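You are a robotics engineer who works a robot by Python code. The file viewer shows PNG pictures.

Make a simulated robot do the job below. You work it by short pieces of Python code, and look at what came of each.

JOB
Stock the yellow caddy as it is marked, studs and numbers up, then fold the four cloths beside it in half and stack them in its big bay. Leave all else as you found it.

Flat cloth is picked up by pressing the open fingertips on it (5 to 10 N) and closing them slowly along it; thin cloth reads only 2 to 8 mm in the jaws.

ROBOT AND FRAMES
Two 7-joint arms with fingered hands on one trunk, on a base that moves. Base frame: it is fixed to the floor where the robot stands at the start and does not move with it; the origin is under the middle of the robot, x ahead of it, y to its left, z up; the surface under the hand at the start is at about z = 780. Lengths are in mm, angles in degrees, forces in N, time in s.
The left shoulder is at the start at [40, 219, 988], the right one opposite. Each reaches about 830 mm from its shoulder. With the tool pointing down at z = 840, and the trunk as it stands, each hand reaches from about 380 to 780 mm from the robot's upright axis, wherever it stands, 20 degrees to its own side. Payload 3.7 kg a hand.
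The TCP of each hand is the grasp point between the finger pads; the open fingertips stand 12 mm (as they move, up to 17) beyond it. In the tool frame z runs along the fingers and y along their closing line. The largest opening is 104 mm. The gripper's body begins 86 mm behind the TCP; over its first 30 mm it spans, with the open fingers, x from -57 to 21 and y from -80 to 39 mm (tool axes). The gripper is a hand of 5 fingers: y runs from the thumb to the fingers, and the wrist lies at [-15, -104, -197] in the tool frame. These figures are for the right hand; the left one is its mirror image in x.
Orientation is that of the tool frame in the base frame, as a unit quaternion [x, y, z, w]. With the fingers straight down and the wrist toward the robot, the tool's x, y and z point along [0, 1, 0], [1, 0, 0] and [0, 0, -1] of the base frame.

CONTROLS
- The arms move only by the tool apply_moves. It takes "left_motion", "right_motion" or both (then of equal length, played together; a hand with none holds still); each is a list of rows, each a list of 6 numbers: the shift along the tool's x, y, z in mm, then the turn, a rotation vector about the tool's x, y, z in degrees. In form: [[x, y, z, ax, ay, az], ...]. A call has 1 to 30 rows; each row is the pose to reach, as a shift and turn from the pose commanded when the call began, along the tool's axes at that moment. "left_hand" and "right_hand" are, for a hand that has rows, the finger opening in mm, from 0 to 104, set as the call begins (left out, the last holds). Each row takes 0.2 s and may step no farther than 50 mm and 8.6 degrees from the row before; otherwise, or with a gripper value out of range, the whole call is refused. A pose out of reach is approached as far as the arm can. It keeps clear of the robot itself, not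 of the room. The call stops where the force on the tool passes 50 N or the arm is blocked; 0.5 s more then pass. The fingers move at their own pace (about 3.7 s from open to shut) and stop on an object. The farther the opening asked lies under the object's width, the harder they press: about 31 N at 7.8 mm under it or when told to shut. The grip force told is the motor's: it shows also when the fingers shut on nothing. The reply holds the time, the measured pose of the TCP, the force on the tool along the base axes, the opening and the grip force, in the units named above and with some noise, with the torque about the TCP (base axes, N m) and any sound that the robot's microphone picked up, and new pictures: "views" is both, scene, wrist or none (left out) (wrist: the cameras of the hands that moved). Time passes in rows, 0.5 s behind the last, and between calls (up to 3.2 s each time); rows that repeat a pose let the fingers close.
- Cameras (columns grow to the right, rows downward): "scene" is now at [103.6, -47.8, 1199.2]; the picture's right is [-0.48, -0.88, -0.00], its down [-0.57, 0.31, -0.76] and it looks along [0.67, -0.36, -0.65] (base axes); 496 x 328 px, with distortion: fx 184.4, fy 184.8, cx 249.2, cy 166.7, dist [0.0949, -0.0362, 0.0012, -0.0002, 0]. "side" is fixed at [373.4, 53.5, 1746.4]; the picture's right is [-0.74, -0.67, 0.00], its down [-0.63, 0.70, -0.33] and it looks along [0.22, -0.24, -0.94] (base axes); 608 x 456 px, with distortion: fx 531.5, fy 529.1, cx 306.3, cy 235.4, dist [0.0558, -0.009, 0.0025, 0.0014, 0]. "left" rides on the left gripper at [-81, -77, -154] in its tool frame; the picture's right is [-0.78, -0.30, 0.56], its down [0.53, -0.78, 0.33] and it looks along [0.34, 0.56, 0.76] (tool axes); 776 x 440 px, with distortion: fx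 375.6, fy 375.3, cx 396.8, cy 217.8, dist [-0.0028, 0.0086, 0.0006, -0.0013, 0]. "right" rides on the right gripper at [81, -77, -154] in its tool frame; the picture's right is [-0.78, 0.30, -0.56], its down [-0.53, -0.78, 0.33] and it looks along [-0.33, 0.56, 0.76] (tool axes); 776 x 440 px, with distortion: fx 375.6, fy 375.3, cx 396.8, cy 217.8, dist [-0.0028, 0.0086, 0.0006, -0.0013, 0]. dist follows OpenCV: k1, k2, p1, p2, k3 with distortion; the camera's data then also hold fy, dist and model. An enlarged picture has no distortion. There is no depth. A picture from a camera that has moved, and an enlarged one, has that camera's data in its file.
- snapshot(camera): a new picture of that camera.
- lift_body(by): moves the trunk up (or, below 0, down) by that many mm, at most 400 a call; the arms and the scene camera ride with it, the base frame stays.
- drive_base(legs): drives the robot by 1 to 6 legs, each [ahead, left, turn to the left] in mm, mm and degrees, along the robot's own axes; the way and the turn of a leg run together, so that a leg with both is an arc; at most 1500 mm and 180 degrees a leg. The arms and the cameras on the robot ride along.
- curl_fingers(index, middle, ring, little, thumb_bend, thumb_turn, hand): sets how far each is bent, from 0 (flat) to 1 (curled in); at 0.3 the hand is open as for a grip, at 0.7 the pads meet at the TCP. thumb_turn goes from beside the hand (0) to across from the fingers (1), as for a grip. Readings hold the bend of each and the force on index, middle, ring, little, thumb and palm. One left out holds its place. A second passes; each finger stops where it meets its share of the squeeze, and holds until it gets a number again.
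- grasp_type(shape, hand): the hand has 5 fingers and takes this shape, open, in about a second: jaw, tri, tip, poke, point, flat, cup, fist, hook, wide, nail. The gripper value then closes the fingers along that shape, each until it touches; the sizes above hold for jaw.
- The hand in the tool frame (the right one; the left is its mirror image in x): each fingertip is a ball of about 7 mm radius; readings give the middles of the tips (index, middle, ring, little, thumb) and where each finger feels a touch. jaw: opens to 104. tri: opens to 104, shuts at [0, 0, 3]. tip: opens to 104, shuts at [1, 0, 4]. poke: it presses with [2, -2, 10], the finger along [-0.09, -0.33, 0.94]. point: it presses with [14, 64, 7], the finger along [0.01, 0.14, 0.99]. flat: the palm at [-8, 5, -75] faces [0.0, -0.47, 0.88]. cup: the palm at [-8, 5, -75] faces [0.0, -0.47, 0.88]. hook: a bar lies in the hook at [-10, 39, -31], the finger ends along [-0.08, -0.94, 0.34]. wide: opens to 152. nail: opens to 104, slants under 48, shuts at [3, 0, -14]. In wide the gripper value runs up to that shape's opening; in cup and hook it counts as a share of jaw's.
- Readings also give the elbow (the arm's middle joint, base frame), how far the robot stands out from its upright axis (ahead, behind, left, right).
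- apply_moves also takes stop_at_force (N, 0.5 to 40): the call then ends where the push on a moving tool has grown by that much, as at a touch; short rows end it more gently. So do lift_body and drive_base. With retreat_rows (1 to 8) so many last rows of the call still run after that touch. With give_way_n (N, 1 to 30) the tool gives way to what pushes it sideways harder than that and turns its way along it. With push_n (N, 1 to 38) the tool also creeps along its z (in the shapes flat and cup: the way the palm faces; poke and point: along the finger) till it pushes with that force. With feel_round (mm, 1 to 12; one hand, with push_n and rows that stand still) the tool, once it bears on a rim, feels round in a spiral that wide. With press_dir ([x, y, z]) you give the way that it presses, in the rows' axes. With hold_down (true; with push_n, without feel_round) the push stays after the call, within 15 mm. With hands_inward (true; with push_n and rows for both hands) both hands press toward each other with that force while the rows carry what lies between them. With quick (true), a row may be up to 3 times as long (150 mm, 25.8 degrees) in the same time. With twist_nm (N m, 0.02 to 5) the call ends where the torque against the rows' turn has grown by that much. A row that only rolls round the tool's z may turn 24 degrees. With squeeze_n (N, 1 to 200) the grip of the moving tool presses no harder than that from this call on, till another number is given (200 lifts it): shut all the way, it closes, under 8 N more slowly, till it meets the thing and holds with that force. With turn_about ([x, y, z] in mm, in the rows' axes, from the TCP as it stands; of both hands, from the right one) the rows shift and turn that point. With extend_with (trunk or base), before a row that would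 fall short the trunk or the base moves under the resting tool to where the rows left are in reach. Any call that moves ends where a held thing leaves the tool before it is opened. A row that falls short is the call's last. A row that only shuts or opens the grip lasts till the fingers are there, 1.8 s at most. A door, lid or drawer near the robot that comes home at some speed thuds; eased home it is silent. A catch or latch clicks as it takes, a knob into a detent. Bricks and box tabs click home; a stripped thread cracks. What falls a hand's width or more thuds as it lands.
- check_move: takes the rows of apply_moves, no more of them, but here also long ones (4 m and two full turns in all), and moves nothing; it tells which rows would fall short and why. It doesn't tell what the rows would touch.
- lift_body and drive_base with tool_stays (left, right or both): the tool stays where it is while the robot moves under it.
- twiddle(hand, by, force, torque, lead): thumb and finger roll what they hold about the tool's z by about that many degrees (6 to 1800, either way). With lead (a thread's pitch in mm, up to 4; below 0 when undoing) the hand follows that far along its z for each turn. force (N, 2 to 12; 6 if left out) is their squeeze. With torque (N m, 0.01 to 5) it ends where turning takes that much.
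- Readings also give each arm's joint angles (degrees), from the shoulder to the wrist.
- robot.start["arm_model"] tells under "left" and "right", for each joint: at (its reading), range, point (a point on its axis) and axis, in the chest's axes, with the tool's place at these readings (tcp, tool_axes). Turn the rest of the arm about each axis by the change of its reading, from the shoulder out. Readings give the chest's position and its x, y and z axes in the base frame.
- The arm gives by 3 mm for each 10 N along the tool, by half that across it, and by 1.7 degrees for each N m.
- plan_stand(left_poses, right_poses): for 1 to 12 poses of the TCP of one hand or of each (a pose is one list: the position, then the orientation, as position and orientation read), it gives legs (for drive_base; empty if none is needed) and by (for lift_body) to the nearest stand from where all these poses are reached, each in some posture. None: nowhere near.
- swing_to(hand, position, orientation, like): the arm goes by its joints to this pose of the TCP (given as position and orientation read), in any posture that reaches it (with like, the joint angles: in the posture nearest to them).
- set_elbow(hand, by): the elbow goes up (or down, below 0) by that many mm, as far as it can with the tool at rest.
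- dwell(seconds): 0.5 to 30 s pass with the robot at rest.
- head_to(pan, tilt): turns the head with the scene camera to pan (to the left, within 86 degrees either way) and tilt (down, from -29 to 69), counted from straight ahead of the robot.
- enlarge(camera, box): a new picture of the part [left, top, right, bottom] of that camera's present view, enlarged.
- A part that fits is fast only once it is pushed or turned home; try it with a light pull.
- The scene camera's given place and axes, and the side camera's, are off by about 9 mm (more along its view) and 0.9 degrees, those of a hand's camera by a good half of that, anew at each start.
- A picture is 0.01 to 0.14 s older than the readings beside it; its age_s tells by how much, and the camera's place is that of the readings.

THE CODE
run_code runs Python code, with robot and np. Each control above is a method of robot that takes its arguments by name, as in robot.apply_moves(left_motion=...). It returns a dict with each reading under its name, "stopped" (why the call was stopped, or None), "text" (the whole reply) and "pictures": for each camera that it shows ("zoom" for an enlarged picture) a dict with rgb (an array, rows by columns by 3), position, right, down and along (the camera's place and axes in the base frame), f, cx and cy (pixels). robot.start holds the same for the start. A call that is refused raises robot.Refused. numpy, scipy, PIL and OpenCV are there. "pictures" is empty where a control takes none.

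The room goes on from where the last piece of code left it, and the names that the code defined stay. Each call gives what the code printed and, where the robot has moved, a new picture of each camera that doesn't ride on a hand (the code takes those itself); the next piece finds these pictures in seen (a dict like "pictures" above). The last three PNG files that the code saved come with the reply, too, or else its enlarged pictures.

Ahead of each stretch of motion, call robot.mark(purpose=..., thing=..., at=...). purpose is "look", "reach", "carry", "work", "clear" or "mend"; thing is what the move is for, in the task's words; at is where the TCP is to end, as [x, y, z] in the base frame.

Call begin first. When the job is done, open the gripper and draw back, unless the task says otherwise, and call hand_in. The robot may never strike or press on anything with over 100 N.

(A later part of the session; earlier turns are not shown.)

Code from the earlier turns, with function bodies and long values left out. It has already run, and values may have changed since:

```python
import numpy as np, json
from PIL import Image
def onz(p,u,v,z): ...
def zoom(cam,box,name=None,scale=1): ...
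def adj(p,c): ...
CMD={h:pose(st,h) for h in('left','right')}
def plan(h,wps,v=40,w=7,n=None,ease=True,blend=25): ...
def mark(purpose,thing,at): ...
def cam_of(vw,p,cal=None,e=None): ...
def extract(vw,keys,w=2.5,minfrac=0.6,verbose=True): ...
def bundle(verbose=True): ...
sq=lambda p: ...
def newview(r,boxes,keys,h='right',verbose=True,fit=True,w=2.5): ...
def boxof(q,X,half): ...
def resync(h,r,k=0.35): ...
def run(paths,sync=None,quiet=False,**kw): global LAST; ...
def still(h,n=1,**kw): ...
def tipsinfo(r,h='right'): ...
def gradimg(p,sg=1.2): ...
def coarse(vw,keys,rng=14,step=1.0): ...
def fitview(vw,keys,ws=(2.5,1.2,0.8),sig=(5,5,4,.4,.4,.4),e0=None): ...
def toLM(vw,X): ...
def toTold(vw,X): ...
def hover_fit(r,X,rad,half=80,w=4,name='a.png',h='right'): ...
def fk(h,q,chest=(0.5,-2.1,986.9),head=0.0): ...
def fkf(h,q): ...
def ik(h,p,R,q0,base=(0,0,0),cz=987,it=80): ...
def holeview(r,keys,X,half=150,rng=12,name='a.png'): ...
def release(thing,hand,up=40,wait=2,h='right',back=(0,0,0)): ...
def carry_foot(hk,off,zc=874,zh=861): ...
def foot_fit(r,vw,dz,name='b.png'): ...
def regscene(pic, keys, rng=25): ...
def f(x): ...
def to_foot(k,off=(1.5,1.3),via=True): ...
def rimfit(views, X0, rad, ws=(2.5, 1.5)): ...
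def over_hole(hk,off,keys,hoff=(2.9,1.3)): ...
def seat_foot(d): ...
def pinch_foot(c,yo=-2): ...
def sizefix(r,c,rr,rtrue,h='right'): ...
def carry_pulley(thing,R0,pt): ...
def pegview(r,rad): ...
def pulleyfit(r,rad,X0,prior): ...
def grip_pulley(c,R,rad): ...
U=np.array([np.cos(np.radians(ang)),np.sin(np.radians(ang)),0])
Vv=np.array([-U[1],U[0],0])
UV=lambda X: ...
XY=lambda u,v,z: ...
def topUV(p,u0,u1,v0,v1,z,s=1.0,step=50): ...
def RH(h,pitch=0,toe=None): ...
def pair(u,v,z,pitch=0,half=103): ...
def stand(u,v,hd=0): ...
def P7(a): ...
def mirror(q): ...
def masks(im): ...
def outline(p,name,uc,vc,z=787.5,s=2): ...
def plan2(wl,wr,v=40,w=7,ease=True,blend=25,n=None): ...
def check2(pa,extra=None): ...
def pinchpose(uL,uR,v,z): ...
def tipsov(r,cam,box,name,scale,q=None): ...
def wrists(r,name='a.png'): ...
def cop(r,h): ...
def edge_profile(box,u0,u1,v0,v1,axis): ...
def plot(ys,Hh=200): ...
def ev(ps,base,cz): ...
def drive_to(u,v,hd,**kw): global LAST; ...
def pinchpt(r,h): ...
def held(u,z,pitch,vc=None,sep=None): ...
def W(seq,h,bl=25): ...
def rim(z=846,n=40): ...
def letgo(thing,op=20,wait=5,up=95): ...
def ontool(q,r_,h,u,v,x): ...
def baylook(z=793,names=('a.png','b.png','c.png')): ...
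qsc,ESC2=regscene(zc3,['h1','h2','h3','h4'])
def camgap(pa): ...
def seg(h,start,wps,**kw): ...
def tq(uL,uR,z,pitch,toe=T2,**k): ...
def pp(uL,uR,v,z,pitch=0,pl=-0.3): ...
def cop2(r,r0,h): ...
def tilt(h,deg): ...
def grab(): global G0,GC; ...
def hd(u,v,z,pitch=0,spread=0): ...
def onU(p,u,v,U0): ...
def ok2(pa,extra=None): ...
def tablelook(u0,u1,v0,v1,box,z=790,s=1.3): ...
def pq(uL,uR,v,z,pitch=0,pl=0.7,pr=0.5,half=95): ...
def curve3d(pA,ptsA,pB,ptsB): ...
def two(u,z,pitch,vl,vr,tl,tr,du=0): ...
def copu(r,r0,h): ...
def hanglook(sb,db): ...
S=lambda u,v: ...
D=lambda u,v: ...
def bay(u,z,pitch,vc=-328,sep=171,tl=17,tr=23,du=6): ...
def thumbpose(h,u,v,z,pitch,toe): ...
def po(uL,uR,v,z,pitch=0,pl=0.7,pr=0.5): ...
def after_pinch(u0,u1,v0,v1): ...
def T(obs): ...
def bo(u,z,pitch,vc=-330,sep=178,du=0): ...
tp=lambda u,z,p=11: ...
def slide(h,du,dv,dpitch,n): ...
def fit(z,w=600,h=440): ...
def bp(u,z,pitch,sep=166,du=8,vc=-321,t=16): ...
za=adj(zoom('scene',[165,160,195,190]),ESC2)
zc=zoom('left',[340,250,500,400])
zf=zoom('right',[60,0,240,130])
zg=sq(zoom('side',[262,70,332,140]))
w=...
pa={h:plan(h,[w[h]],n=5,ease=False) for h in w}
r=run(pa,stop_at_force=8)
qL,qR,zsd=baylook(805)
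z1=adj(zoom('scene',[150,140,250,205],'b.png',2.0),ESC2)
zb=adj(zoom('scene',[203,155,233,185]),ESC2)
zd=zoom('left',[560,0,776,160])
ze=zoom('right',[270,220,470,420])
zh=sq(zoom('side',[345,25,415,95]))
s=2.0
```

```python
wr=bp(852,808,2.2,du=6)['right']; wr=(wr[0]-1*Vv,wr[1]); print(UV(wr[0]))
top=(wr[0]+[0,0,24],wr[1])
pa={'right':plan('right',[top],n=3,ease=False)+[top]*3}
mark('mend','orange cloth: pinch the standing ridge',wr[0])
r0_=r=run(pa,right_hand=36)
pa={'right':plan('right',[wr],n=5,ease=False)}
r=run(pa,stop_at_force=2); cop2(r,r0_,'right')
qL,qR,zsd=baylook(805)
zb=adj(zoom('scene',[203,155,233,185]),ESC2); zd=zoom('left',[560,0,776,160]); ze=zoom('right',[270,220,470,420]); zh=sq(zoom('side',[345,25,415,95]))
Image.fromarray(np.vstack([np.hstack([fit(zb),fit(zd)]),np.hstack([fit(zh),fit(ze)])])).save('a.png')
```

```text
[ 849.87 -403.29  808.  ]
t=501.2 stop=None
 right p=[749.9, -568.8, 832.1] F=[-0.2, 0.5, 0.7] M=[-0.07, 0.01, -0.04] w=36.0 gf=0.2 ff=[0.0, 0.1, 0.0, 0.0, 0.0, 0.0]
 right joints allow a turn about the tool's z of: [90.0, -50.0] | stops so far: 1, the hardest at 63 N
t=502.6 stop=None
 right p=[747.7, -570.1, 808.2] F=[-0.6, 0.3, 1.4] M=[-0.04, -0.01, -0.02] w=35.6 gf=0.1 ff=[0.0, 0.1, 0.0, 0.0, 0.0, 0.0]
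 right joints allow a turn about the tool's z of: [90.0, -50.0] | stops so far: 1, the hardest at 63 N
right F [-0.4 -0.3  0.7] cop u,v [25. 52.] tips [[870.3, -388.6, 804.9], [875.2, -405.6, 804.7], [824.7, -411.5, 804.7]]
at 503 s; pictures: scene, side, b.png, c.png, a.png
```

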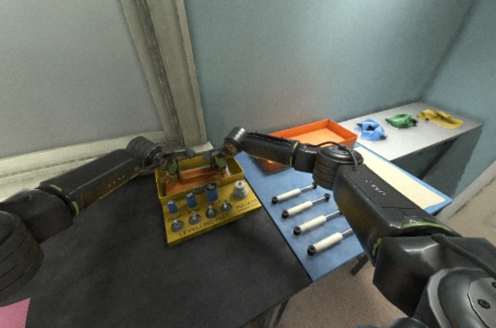

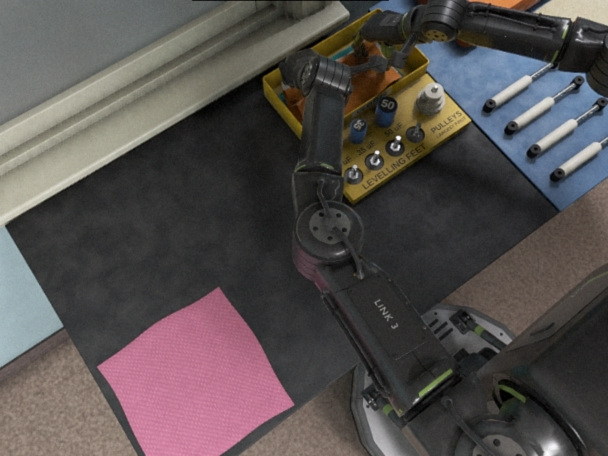

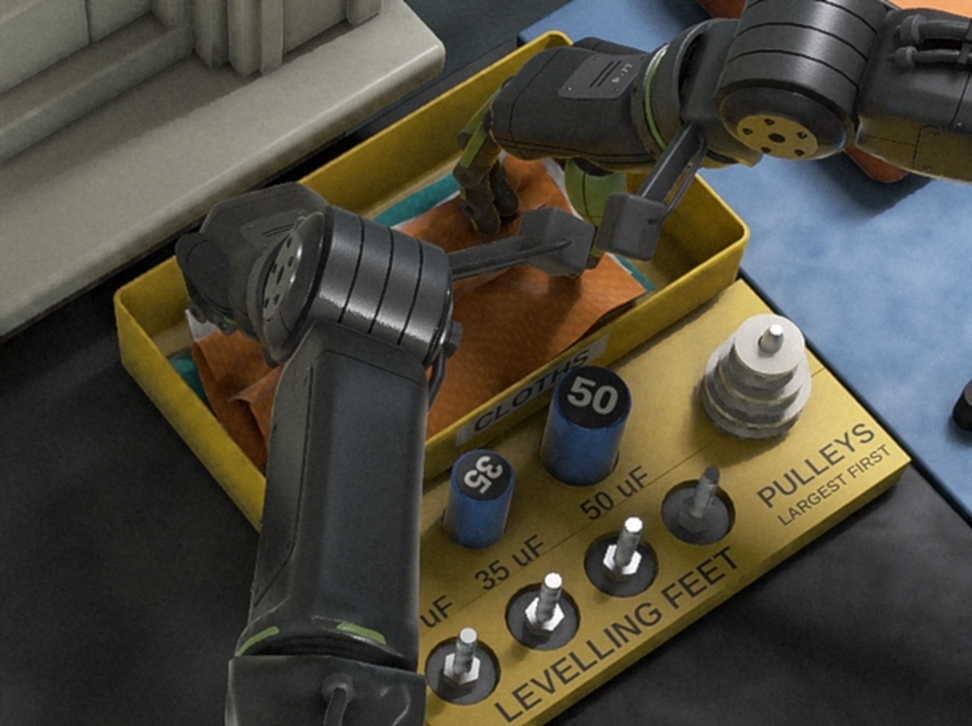

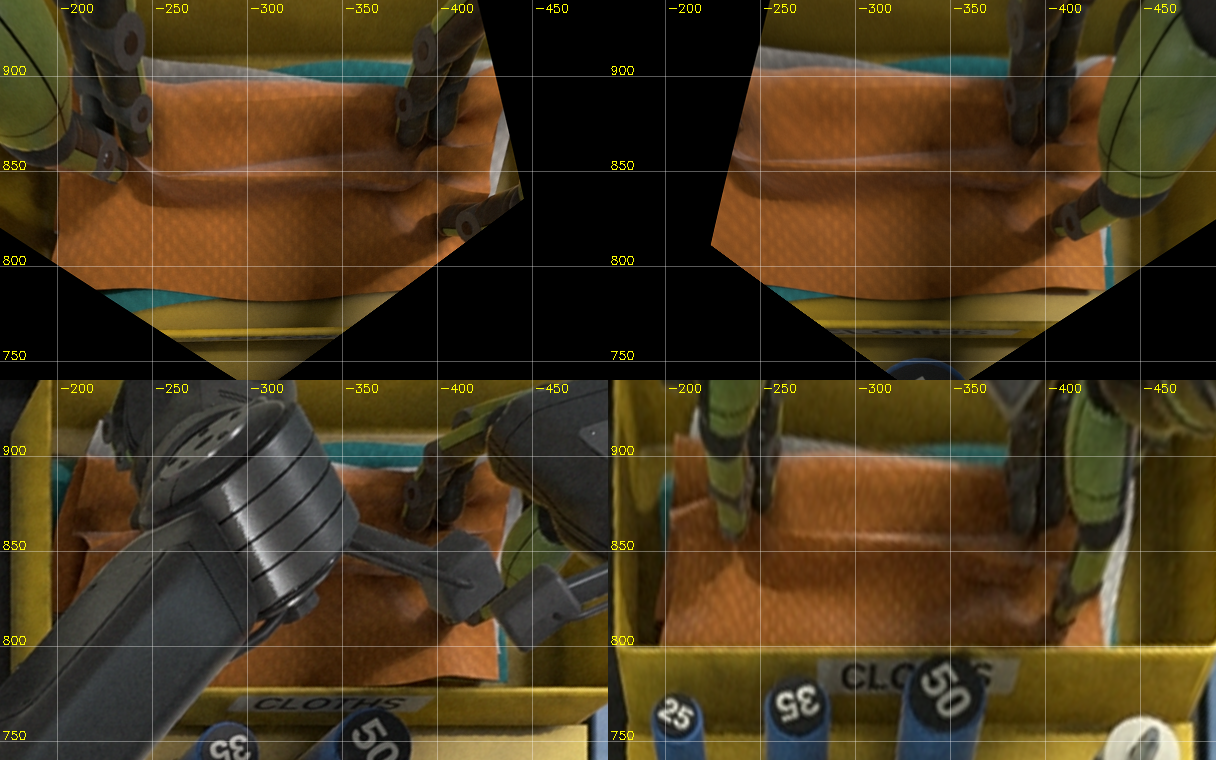

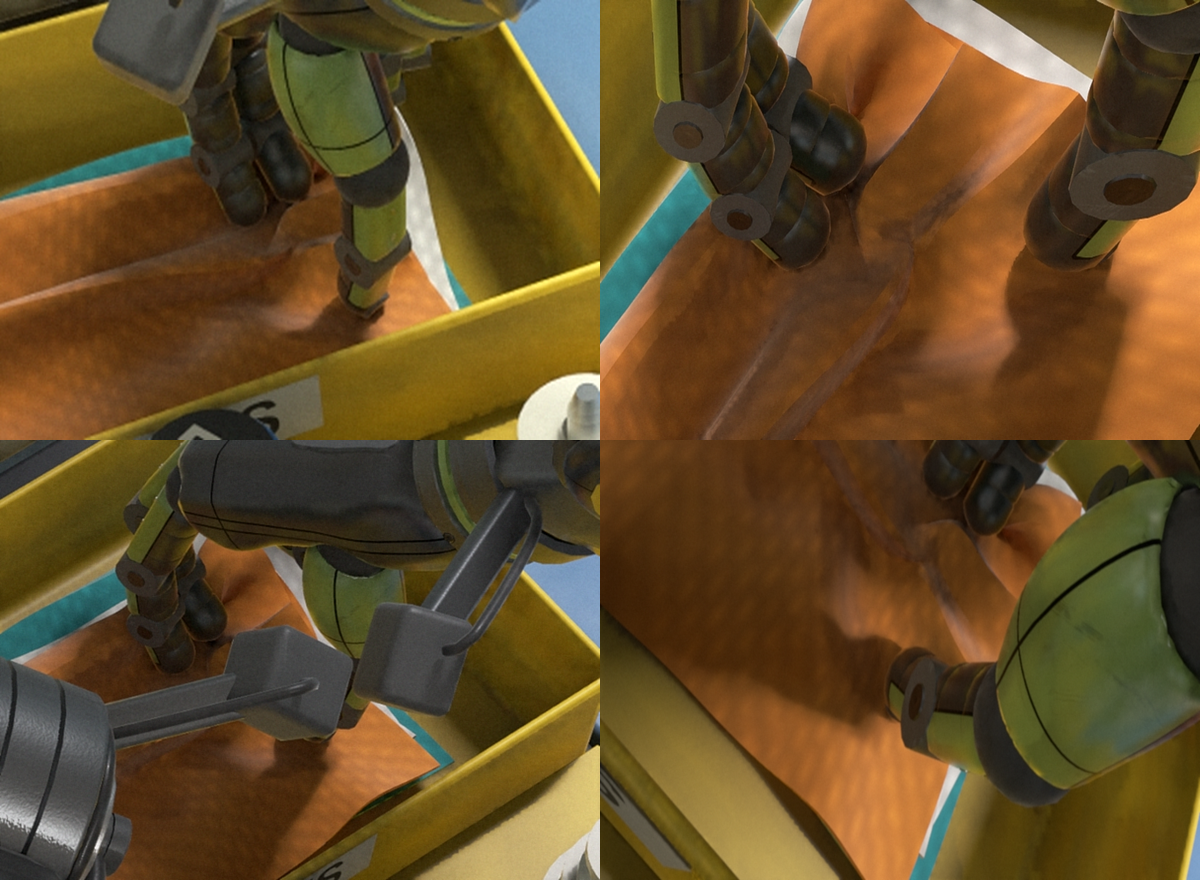

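```python
pa={'right':[(CMD['right'][0]-[0,0,0.7],CMD['right'][1])]*9}
r=run(pa,right_hand=0,squeeze_n=16); cop2(r,r0_,'right'); print(r['right_fingertips'])
qL,qR,zsd=baylook(805)
zb=adj(zoom('scene',[203,155,233,185]),ESC2); zd=zoom('left',[560,0,776,160]); ze=zoom('right',[270,220,470,420]); zh=sq(zoom('side',[345,25,415,95]))
Image.fromarray(np.vstack([np.hstack([fit(zb),fit(zd)]),np.hstack([fit(zh),fit(ze)])])).save('a.png')
```

```text
t=506.3 stop=None
 right p=[747.9, -570.4, 807.5] F=[-0.7, 0.2, 2.7] M=[-0.06, -0.05, -0.05] w=0.0 gf=16.0 ff=[0.1, 0.0, 0.1, 0.0, 0.1, 0.0]
 right joints allow a turn about the tool's z of: [90.0, -50.0] | stops so far: 1, the hardest at 63 N
right F [-0.4 -0.4  2. ] cop u,v [31. 13.] tips [[849.8, -395.6, 804.0], [854.4, -410.9, 803.1], [838.7, -405.9, 803.0]]
[[8.2, 2.8, 3.5], [-7.8, 2.9, 4.6], [-24.5, -5.9, -66.2], [-36.7, -4.5, -70.0], [1.4, -10.8, 4.1]]
at 506 s; pictures: scene, side, b.png, c.png, a.png
```

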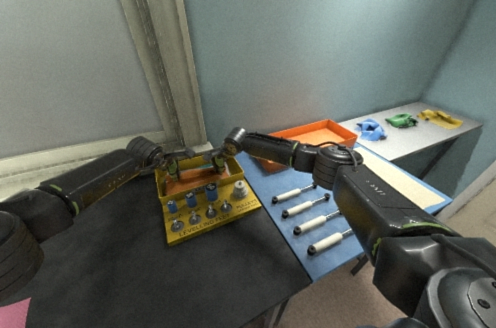

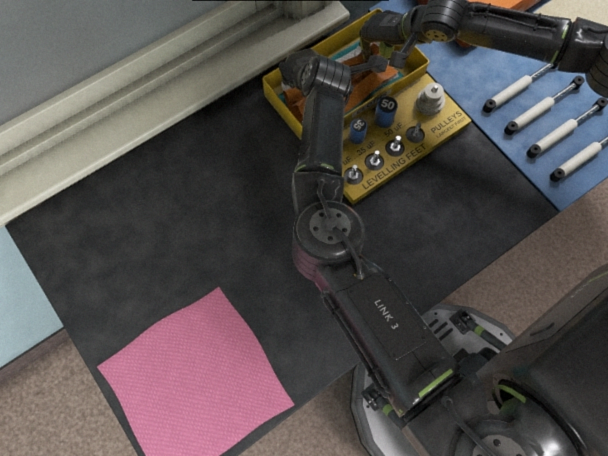

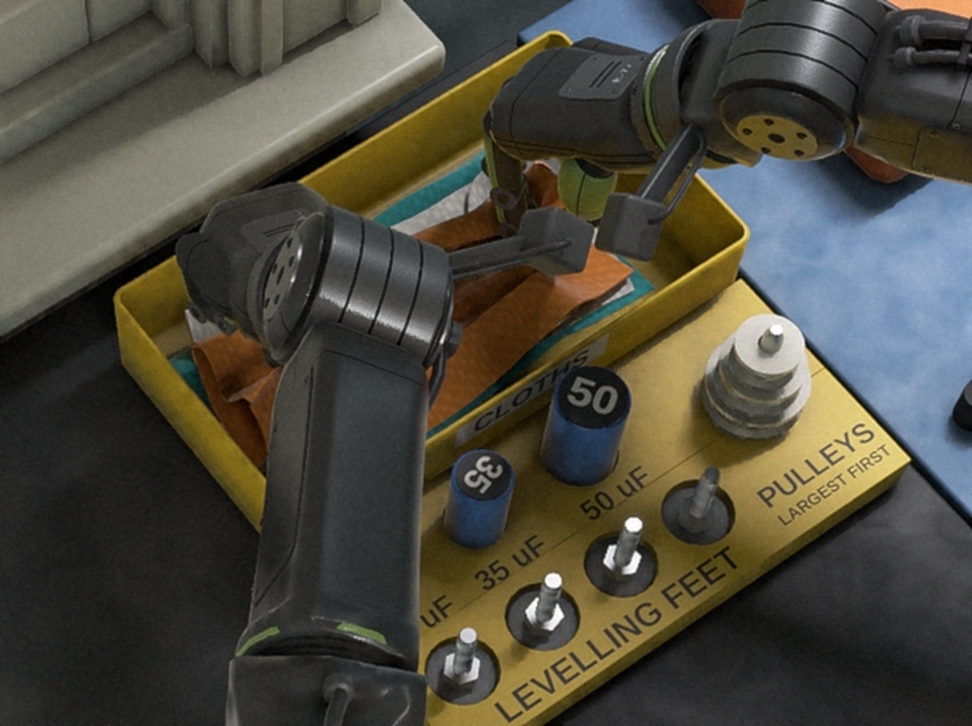

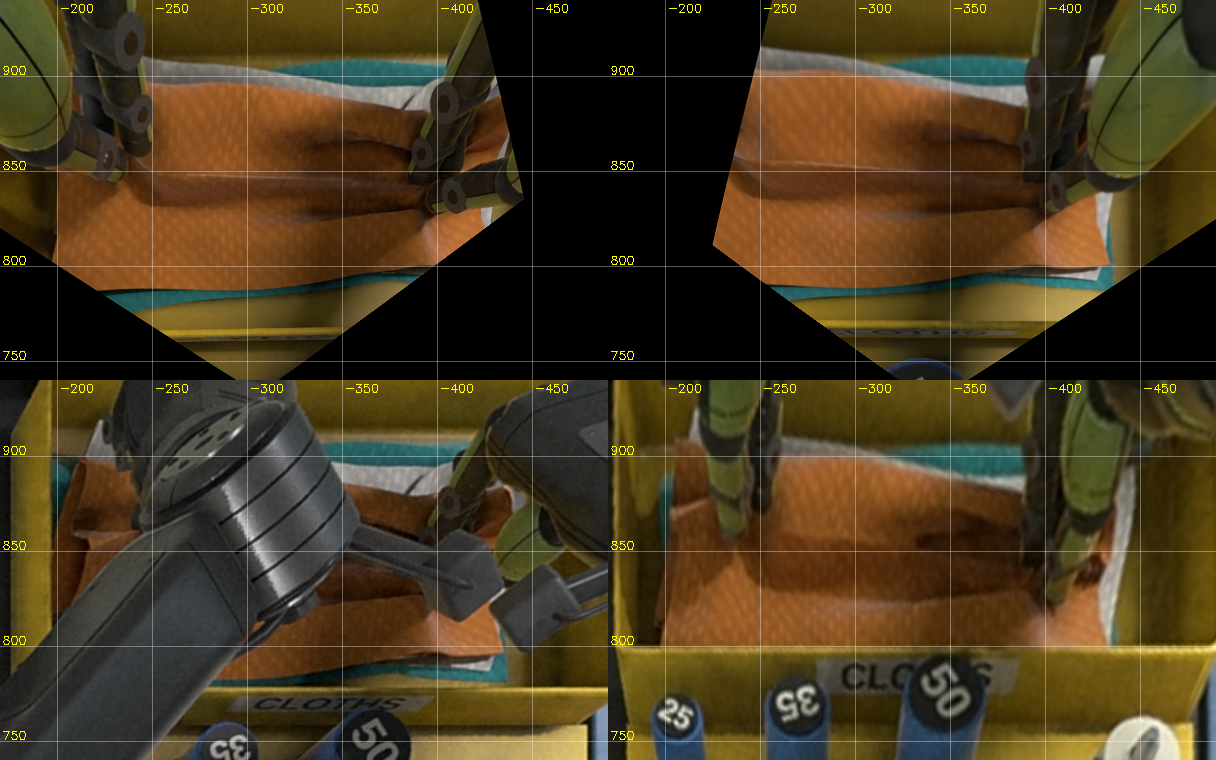

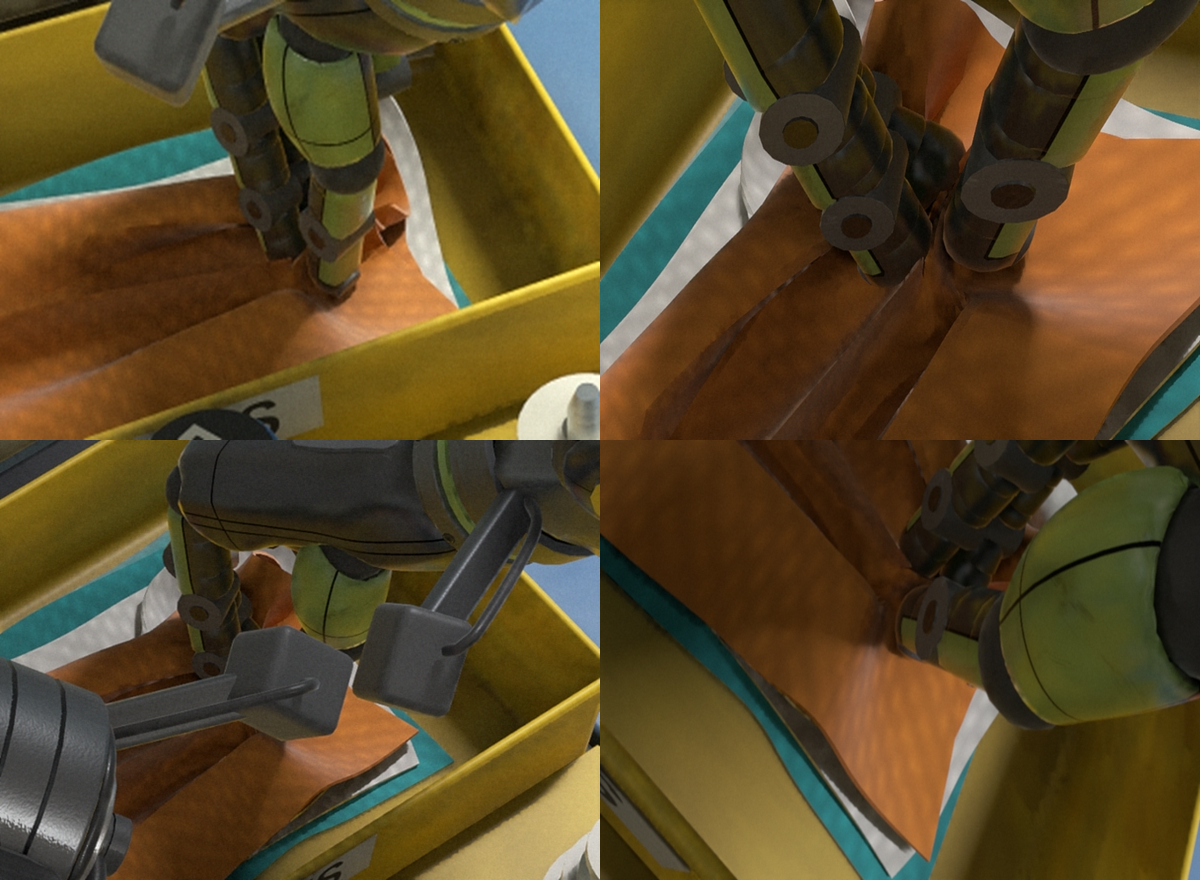

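```python
w=bp(836,866,3,du=6,sep=163)
pa={h:plan(h,[w[h]],n=6) for h in w}
ok2(pa); mark('mend','orange cloth: lift it to lay it again',w['right'][0])
r=run(pa,stop_at_force=8)
qL,qR,zsd=baylook(805)
z1=adj(zoom('scene',[150,135,250,200],'b.png',2.0),ESC2)
Image.fromarray(np.vstack([qL['rgb'],qR['rgb']])).save('a.png'); print(r['right_fingertips'],r['left_fingertips'])
```

```text
t=509.7 stop=None
 left p=[771.2, -402.0, 866.0] F=[0.4, 0.5, -0.1] M=[-0.07, 0.04, -0.04] w=0.0 gf=20.0 ff=[0.1, 0.0, 0.0, 0.2, 0.0, 0.0]
 right p=[733.4, -563.5, 865.6] F=[-0.4, 0.1, 0.3] M=[-0.01, -0.06, -0.02] w=0.0 gf=15.5 ff=[0.0, 0.1, 0.0, 0.0, 0.0, 0.1]
 left joints allow a turn about the tool's z of: [10.0, -50.0] | right joints allow a turn about the tool's z of: [100.0, -60.0] | stops so far: 1, the hardest at 63 N
[[8.2, 2.8, 3.5], [-7.8, 2.9, 4.6], [-24.5, -5.9, -66.2], [-36.7, -4.5, -70.0], [1.4, -10.8, 4.1]] [[-8.7, 1.7, 4.0], [9.2, 1.5, 5.1], [25.0, -5.5, -66.3], [37.4, -5.8, -70.5], [0.1, -10.8, 3.8]]
at 510 s; pictures: scene, side, c.png, b.png, a.png
```

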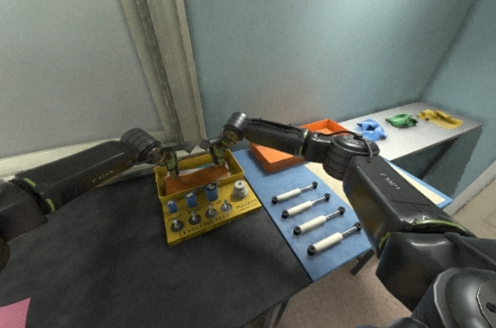

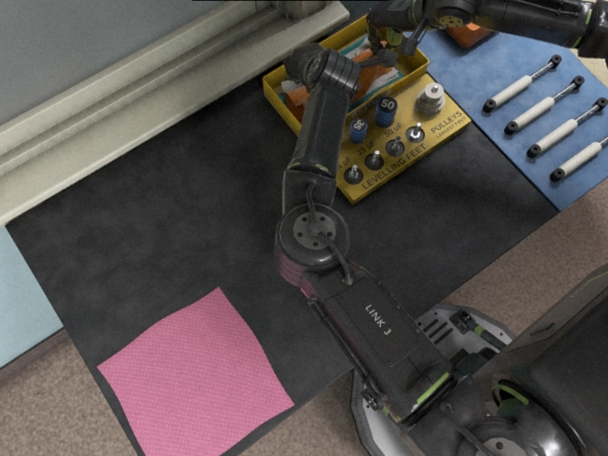

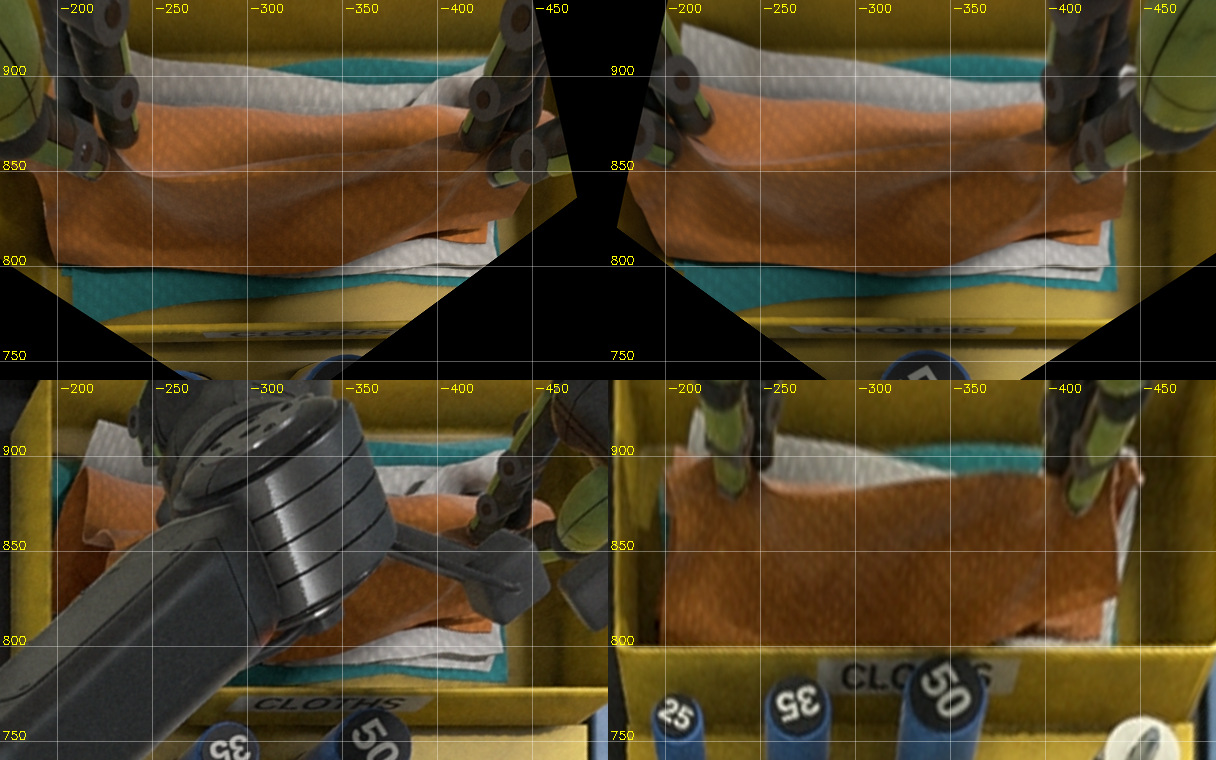

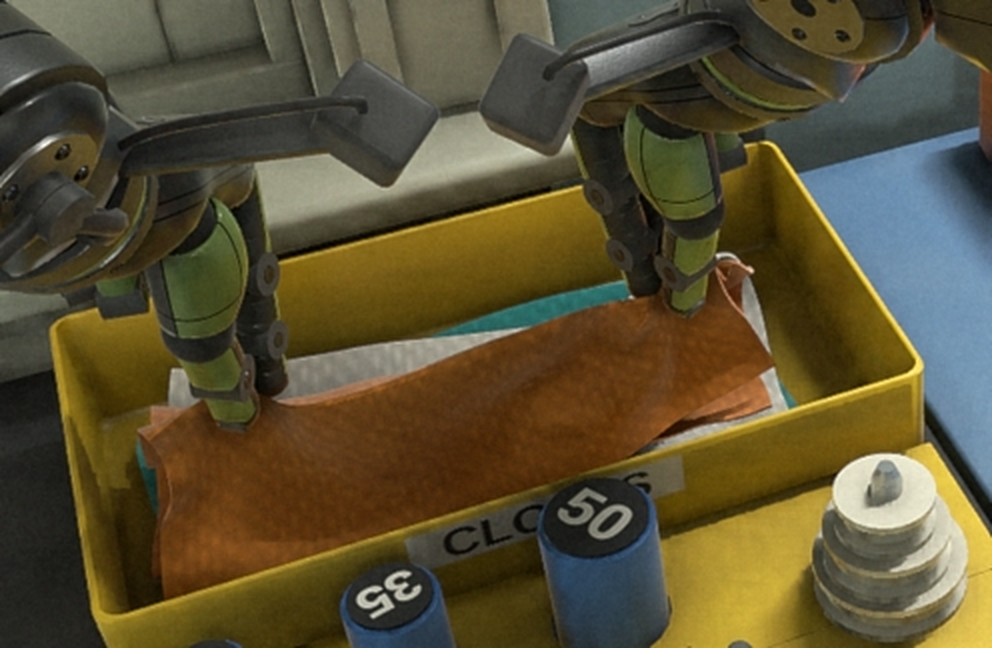

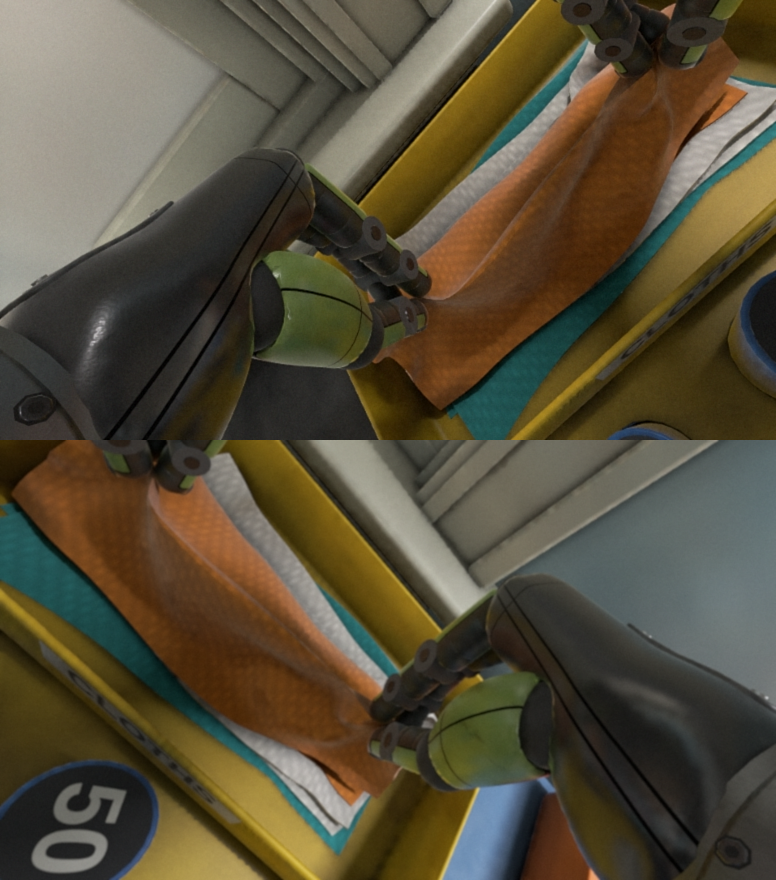

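```python
wp=[bp(815,915,4,du=3,sep=165),bp(792,968,5,du=0,sep=166)]
pa=plan2([w['left'] for w in wp],[w['right'] for w in wp],v=22,blend=15)
ok2(pa); camgap(pa); mark('mend','orange cloth: lift it to lay it again',wp[-1]['right'][0])
r=run(pa)
qL,qR,zsd=baylook(800)
z1=adj(zoom('scene',[145,130,255,215],'b.png',2.0),ESC2)
Image.fromarray(np.vstack([qL['rgb'],qR['rgb']])).save('a.png')
```

```text
[(46, 141, 144), (47, 143, 145), (49, 145, 146), (49, 146, 146), (50, 147, 146), (50, 147, 146), (50, 147, 146)]
t=511.6 stop=None
 left p=[726.2, -389.3, 968.4] F=[0.1, -0.2, -0.4] M=[-0.02, -0.01, 0.01] w=0.0 gf=20.0 ff=[0.1, 0.1, 0.0, 0.0, 0.1, 0.1]
 right p=[692.9, -556.1, 968.5] F=[-0.5, 0.1, 0.7] M=[-0.01, -0.02, -0.02] w=0.0 gf=16.4 ff=[0.0, 0.1, 0.0, 0.1, 0.0, 0.0]
 left joints allow a turn about the tool's z of: [20.0, -80.0] | right joints allow a turn about the tool's z of: [130.0, -90.0] | stops so far: 1, the hardest at 63 N
at 513 s; pictures: scene, side, c.png, b.png, a.png
```

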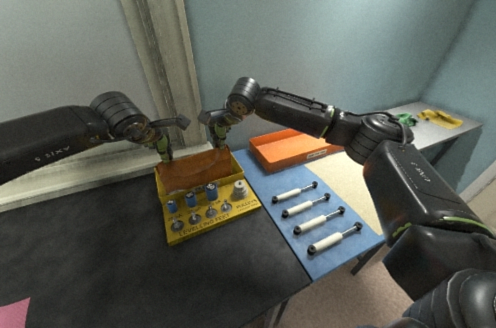

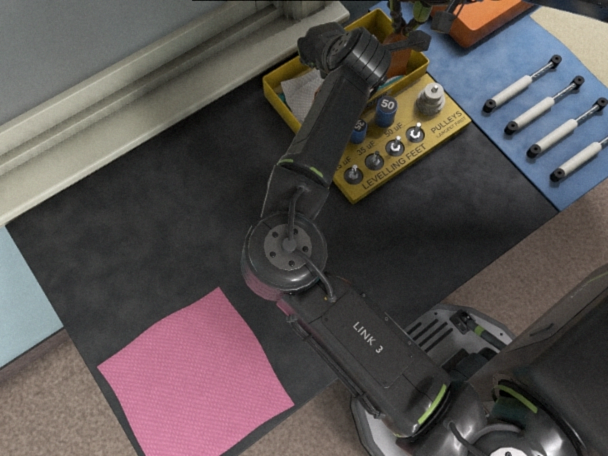

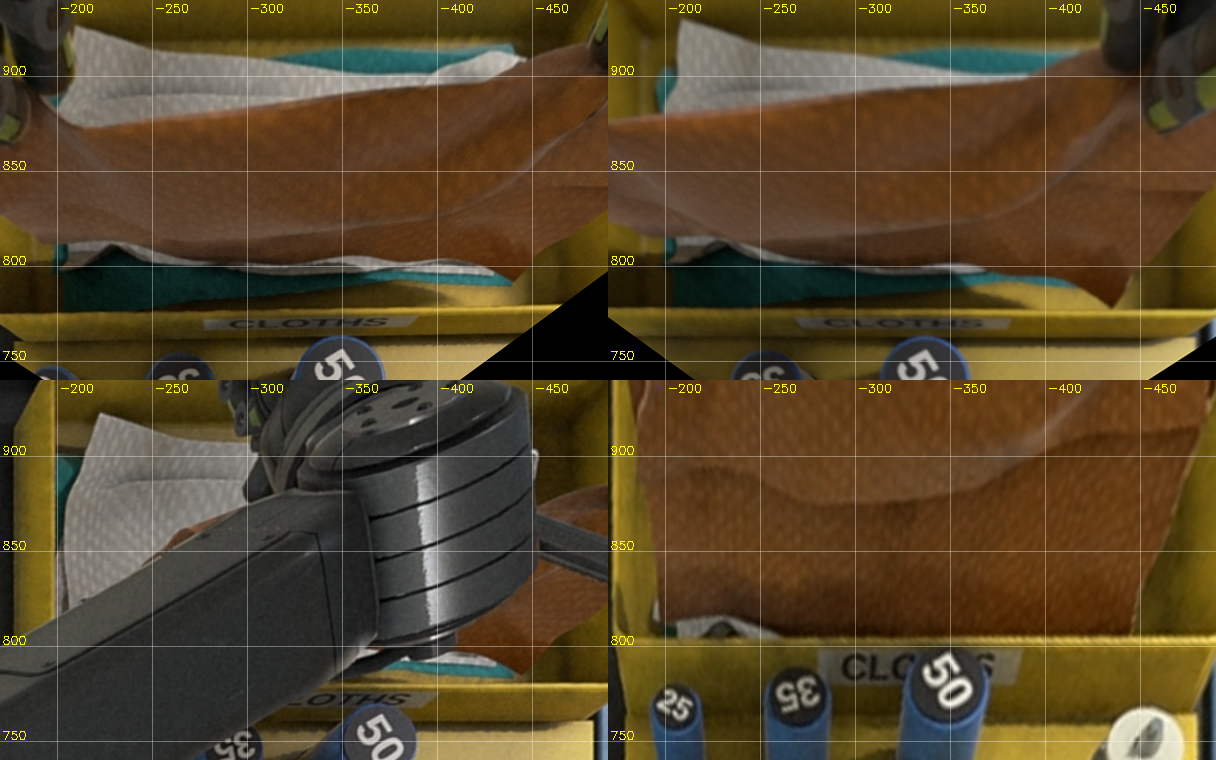

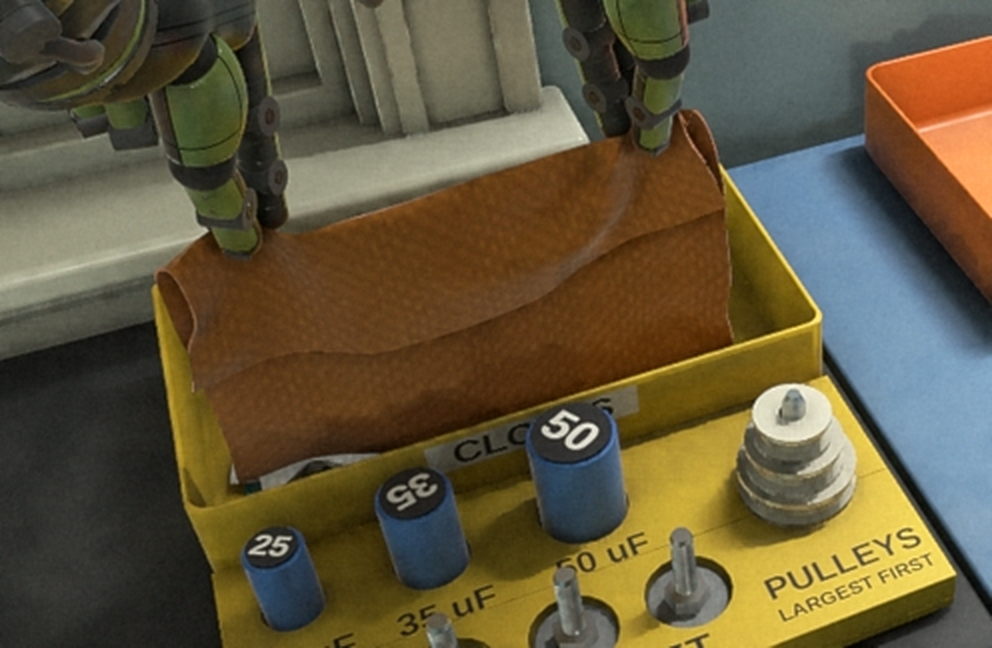

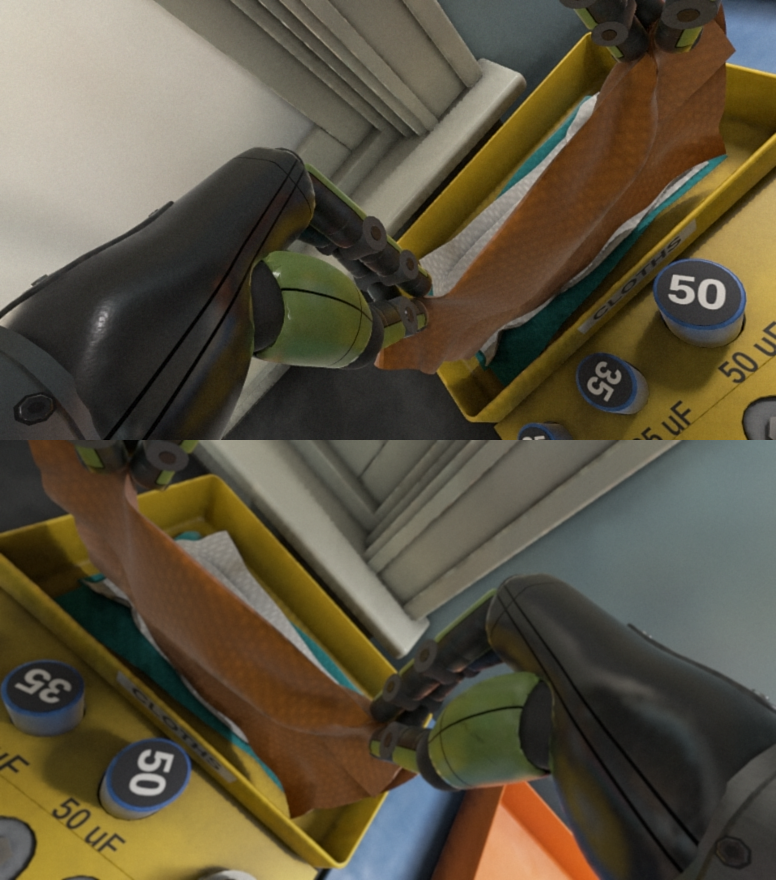

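```python
print('far R'); T([(qL,724,155),(qR,290,378)])
print('near R'); T([(qL,734,50),(qR,381,350)]); T([(qL,734,50),(z1,722/2,210/2)]); T([(qR,381,350),(z1,722/2,210/2)])
print('near L'); T([(qL,432,375),(z1,195/2,388/2)]); T([(qR,52,68),(z1,195/2,388/2)])
print('far L on z800', UV(onz(z1,240/2,484/2,800)), UV(onz(z1,240/2,484/2,810)))
za=adj(zoom('scene',[160,155,200,200]),ESC2); zc=zoom('left',[360,270,560,420]); zf=zoom('right',[10,10,210,190]); ze=zoom('right',[200,240,420,400])
Image.fromarray(np.vstack([np.hstack([fit(za),fit(zc)]),np.hstack([fit(zf),fit(ze)])])).save('a.png')
```

```text
far R
[ 773.6 -423.9  834. ] [6.0, 6.0]
near R
[ 789.4 -438.6  910.3] [2.0, 2.0]
[ 788.1 -438.3  906.1] [2.1, 2.1]
[ 797.8 -442.5  897.4] [2.4, 2.4]
near L
[ 781.6 -198.4  892.8] [1.6, 1.6]
[ 786.  -199.4  887. ] [0.7, 0.7]
far L on z800 [ 811.87 -197.7   800.  ] [ 801.79 -199.    810.  ]
at 513 s; pictures: a.png
```

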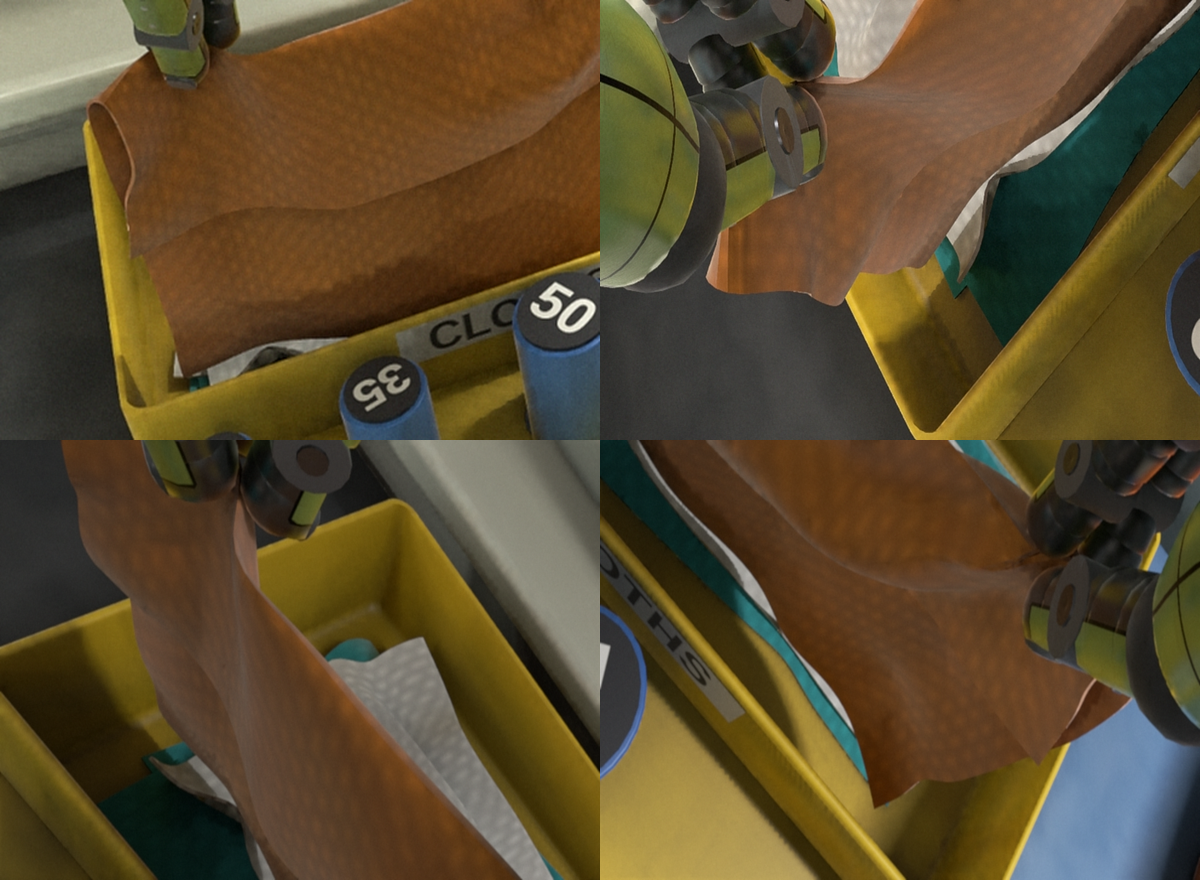

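```python
wp=[bp(783,956,5,du=-8,sep=166,vc=-323),bp(790,942,6,du=-6,sep=166,vc=-323),bp(815,925,7,du=0,sep=166,vc=-323),bp(824,903,7,du=0,sep=166,vc=-323)]
pa=plan2([w['left'] for w in wp],[w['right'] for w in wp],v=14,blend=8)
ok2(pa); camgap({h:pa[h][::3] for h in pa}); mark('work','lay the orange cloth on the stack',wp[-1]['right'][0])
r=run(pa)
qL,qR,zsd=baylook(800)
z1=adj(zoom('scene',[145,130,255,215],'b.png',2.0),ESC2)
Image.fromarray(np.vstack([qL['rgb'],qR['rgb']])).save('a.png')
```

```text
[(50, 148, 145), (51, 150, 144), (50, 148, 146)]
t=515.1 stop=None
 left p=[757.8, -398.7, 903.3] F=[0.2, 0.2, -0.1] M=[-0.05, 0.02, -0.01] w=0.0 gf=19.8 ff=[0.0, 0.1, 0.0, 0.0, 0.1, 0.0]
 right p=[724.0, -566.2, 902.4] F=[-0.5, 0.1, 0.3] M=[0.01, -0.05, -0.01] w=0.0 gf=16.0 ff=[0.1, 0.1, 0.0, 0.1, 0.0, 0.1]
 left joints allow a turn about the tool's z of: [20.0, -60.0] | right joints allow a turn about the tool's z of: [110.0, -70.0] | stops so far: 1, the hardest at 63 N
at 515 s; pictures: scene, side, c.png, b.png, a.png
```

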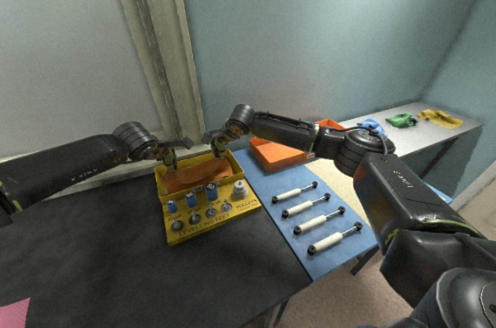

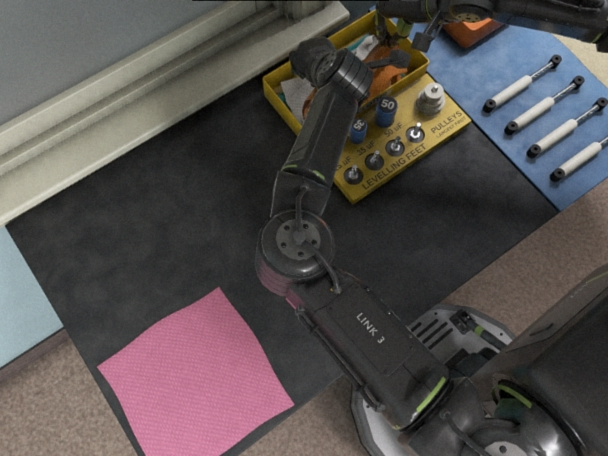

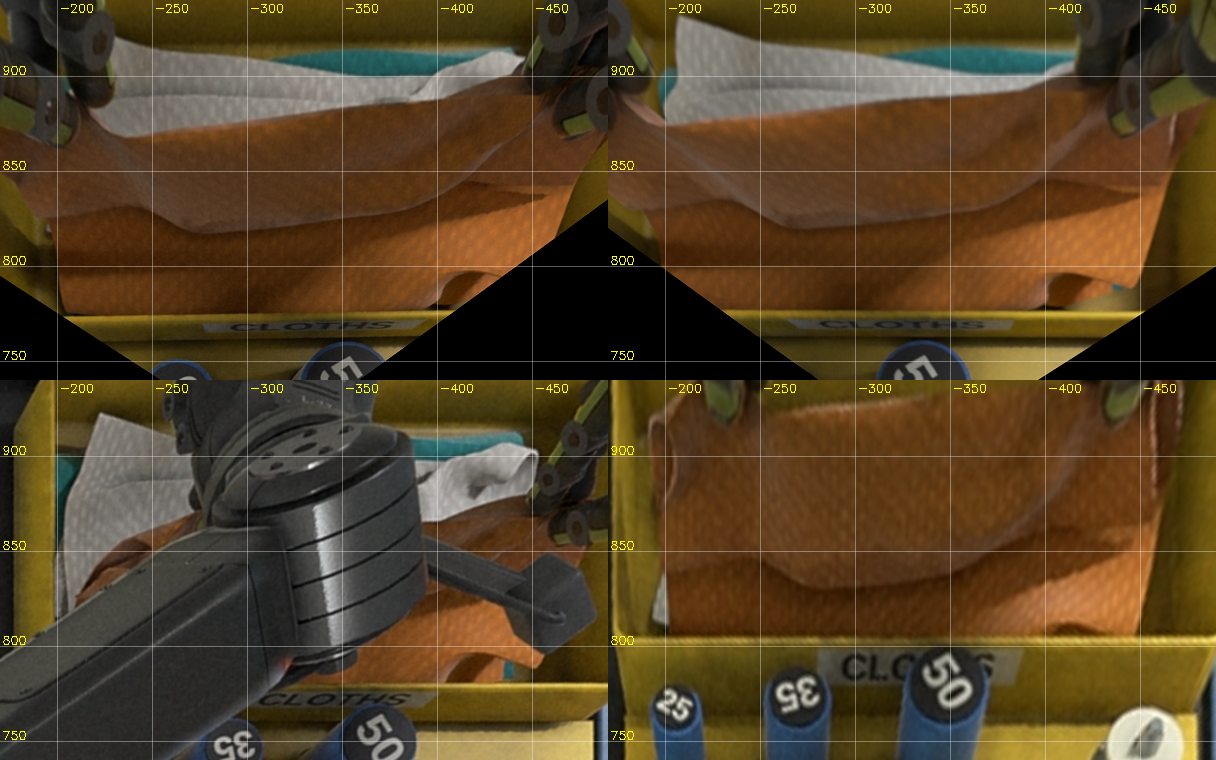

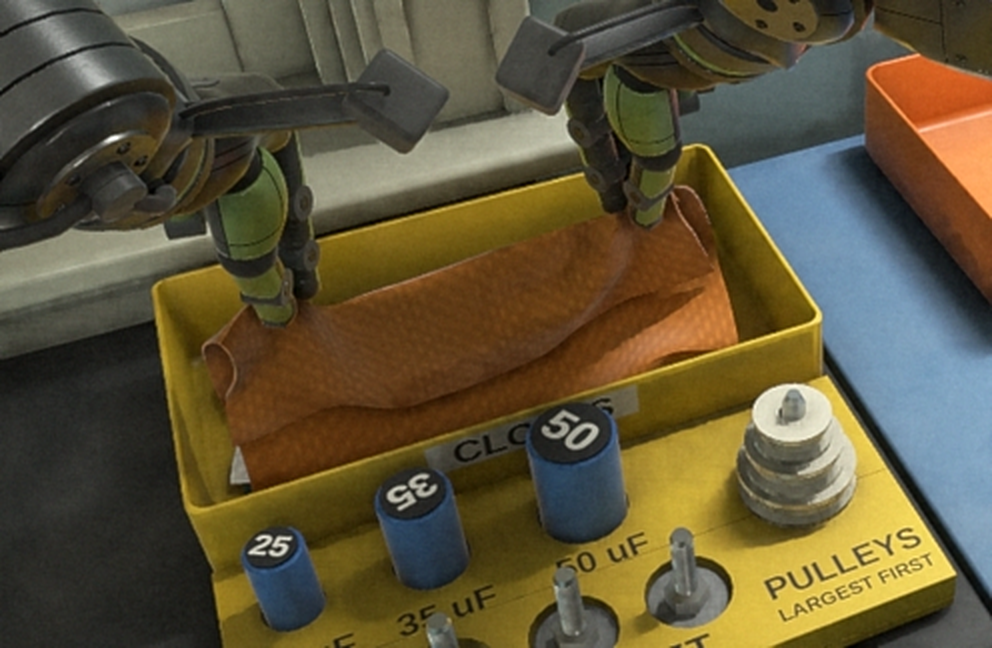

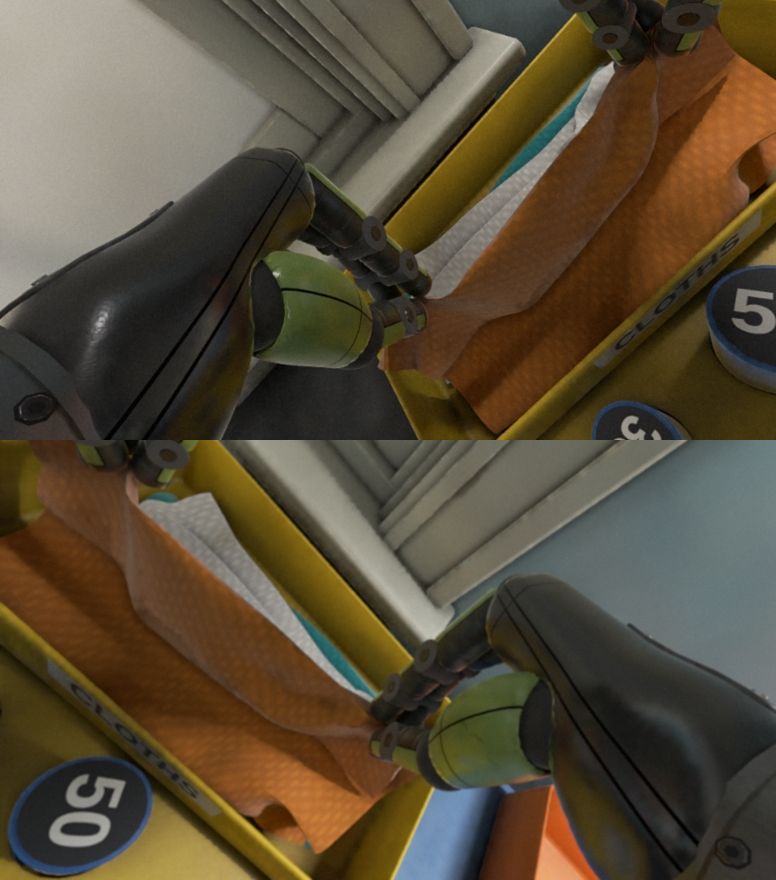

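```python
zb=adj(zoom('scene',[208,155,238,185]),ESC2); zd=zoom('left',[650,90,776,230]); ze=zoom('right',[200,310,380,440]); zh=sq(zoom('side',[365,40,425,100]))
Image.fromarray(np.vstack([np.hstack([fit(zb),fit(zd)]),np.hstack([fit(zh),fit(ze)])])).save('a.png')
```

```text
at 515 s; pictures: a.png
```

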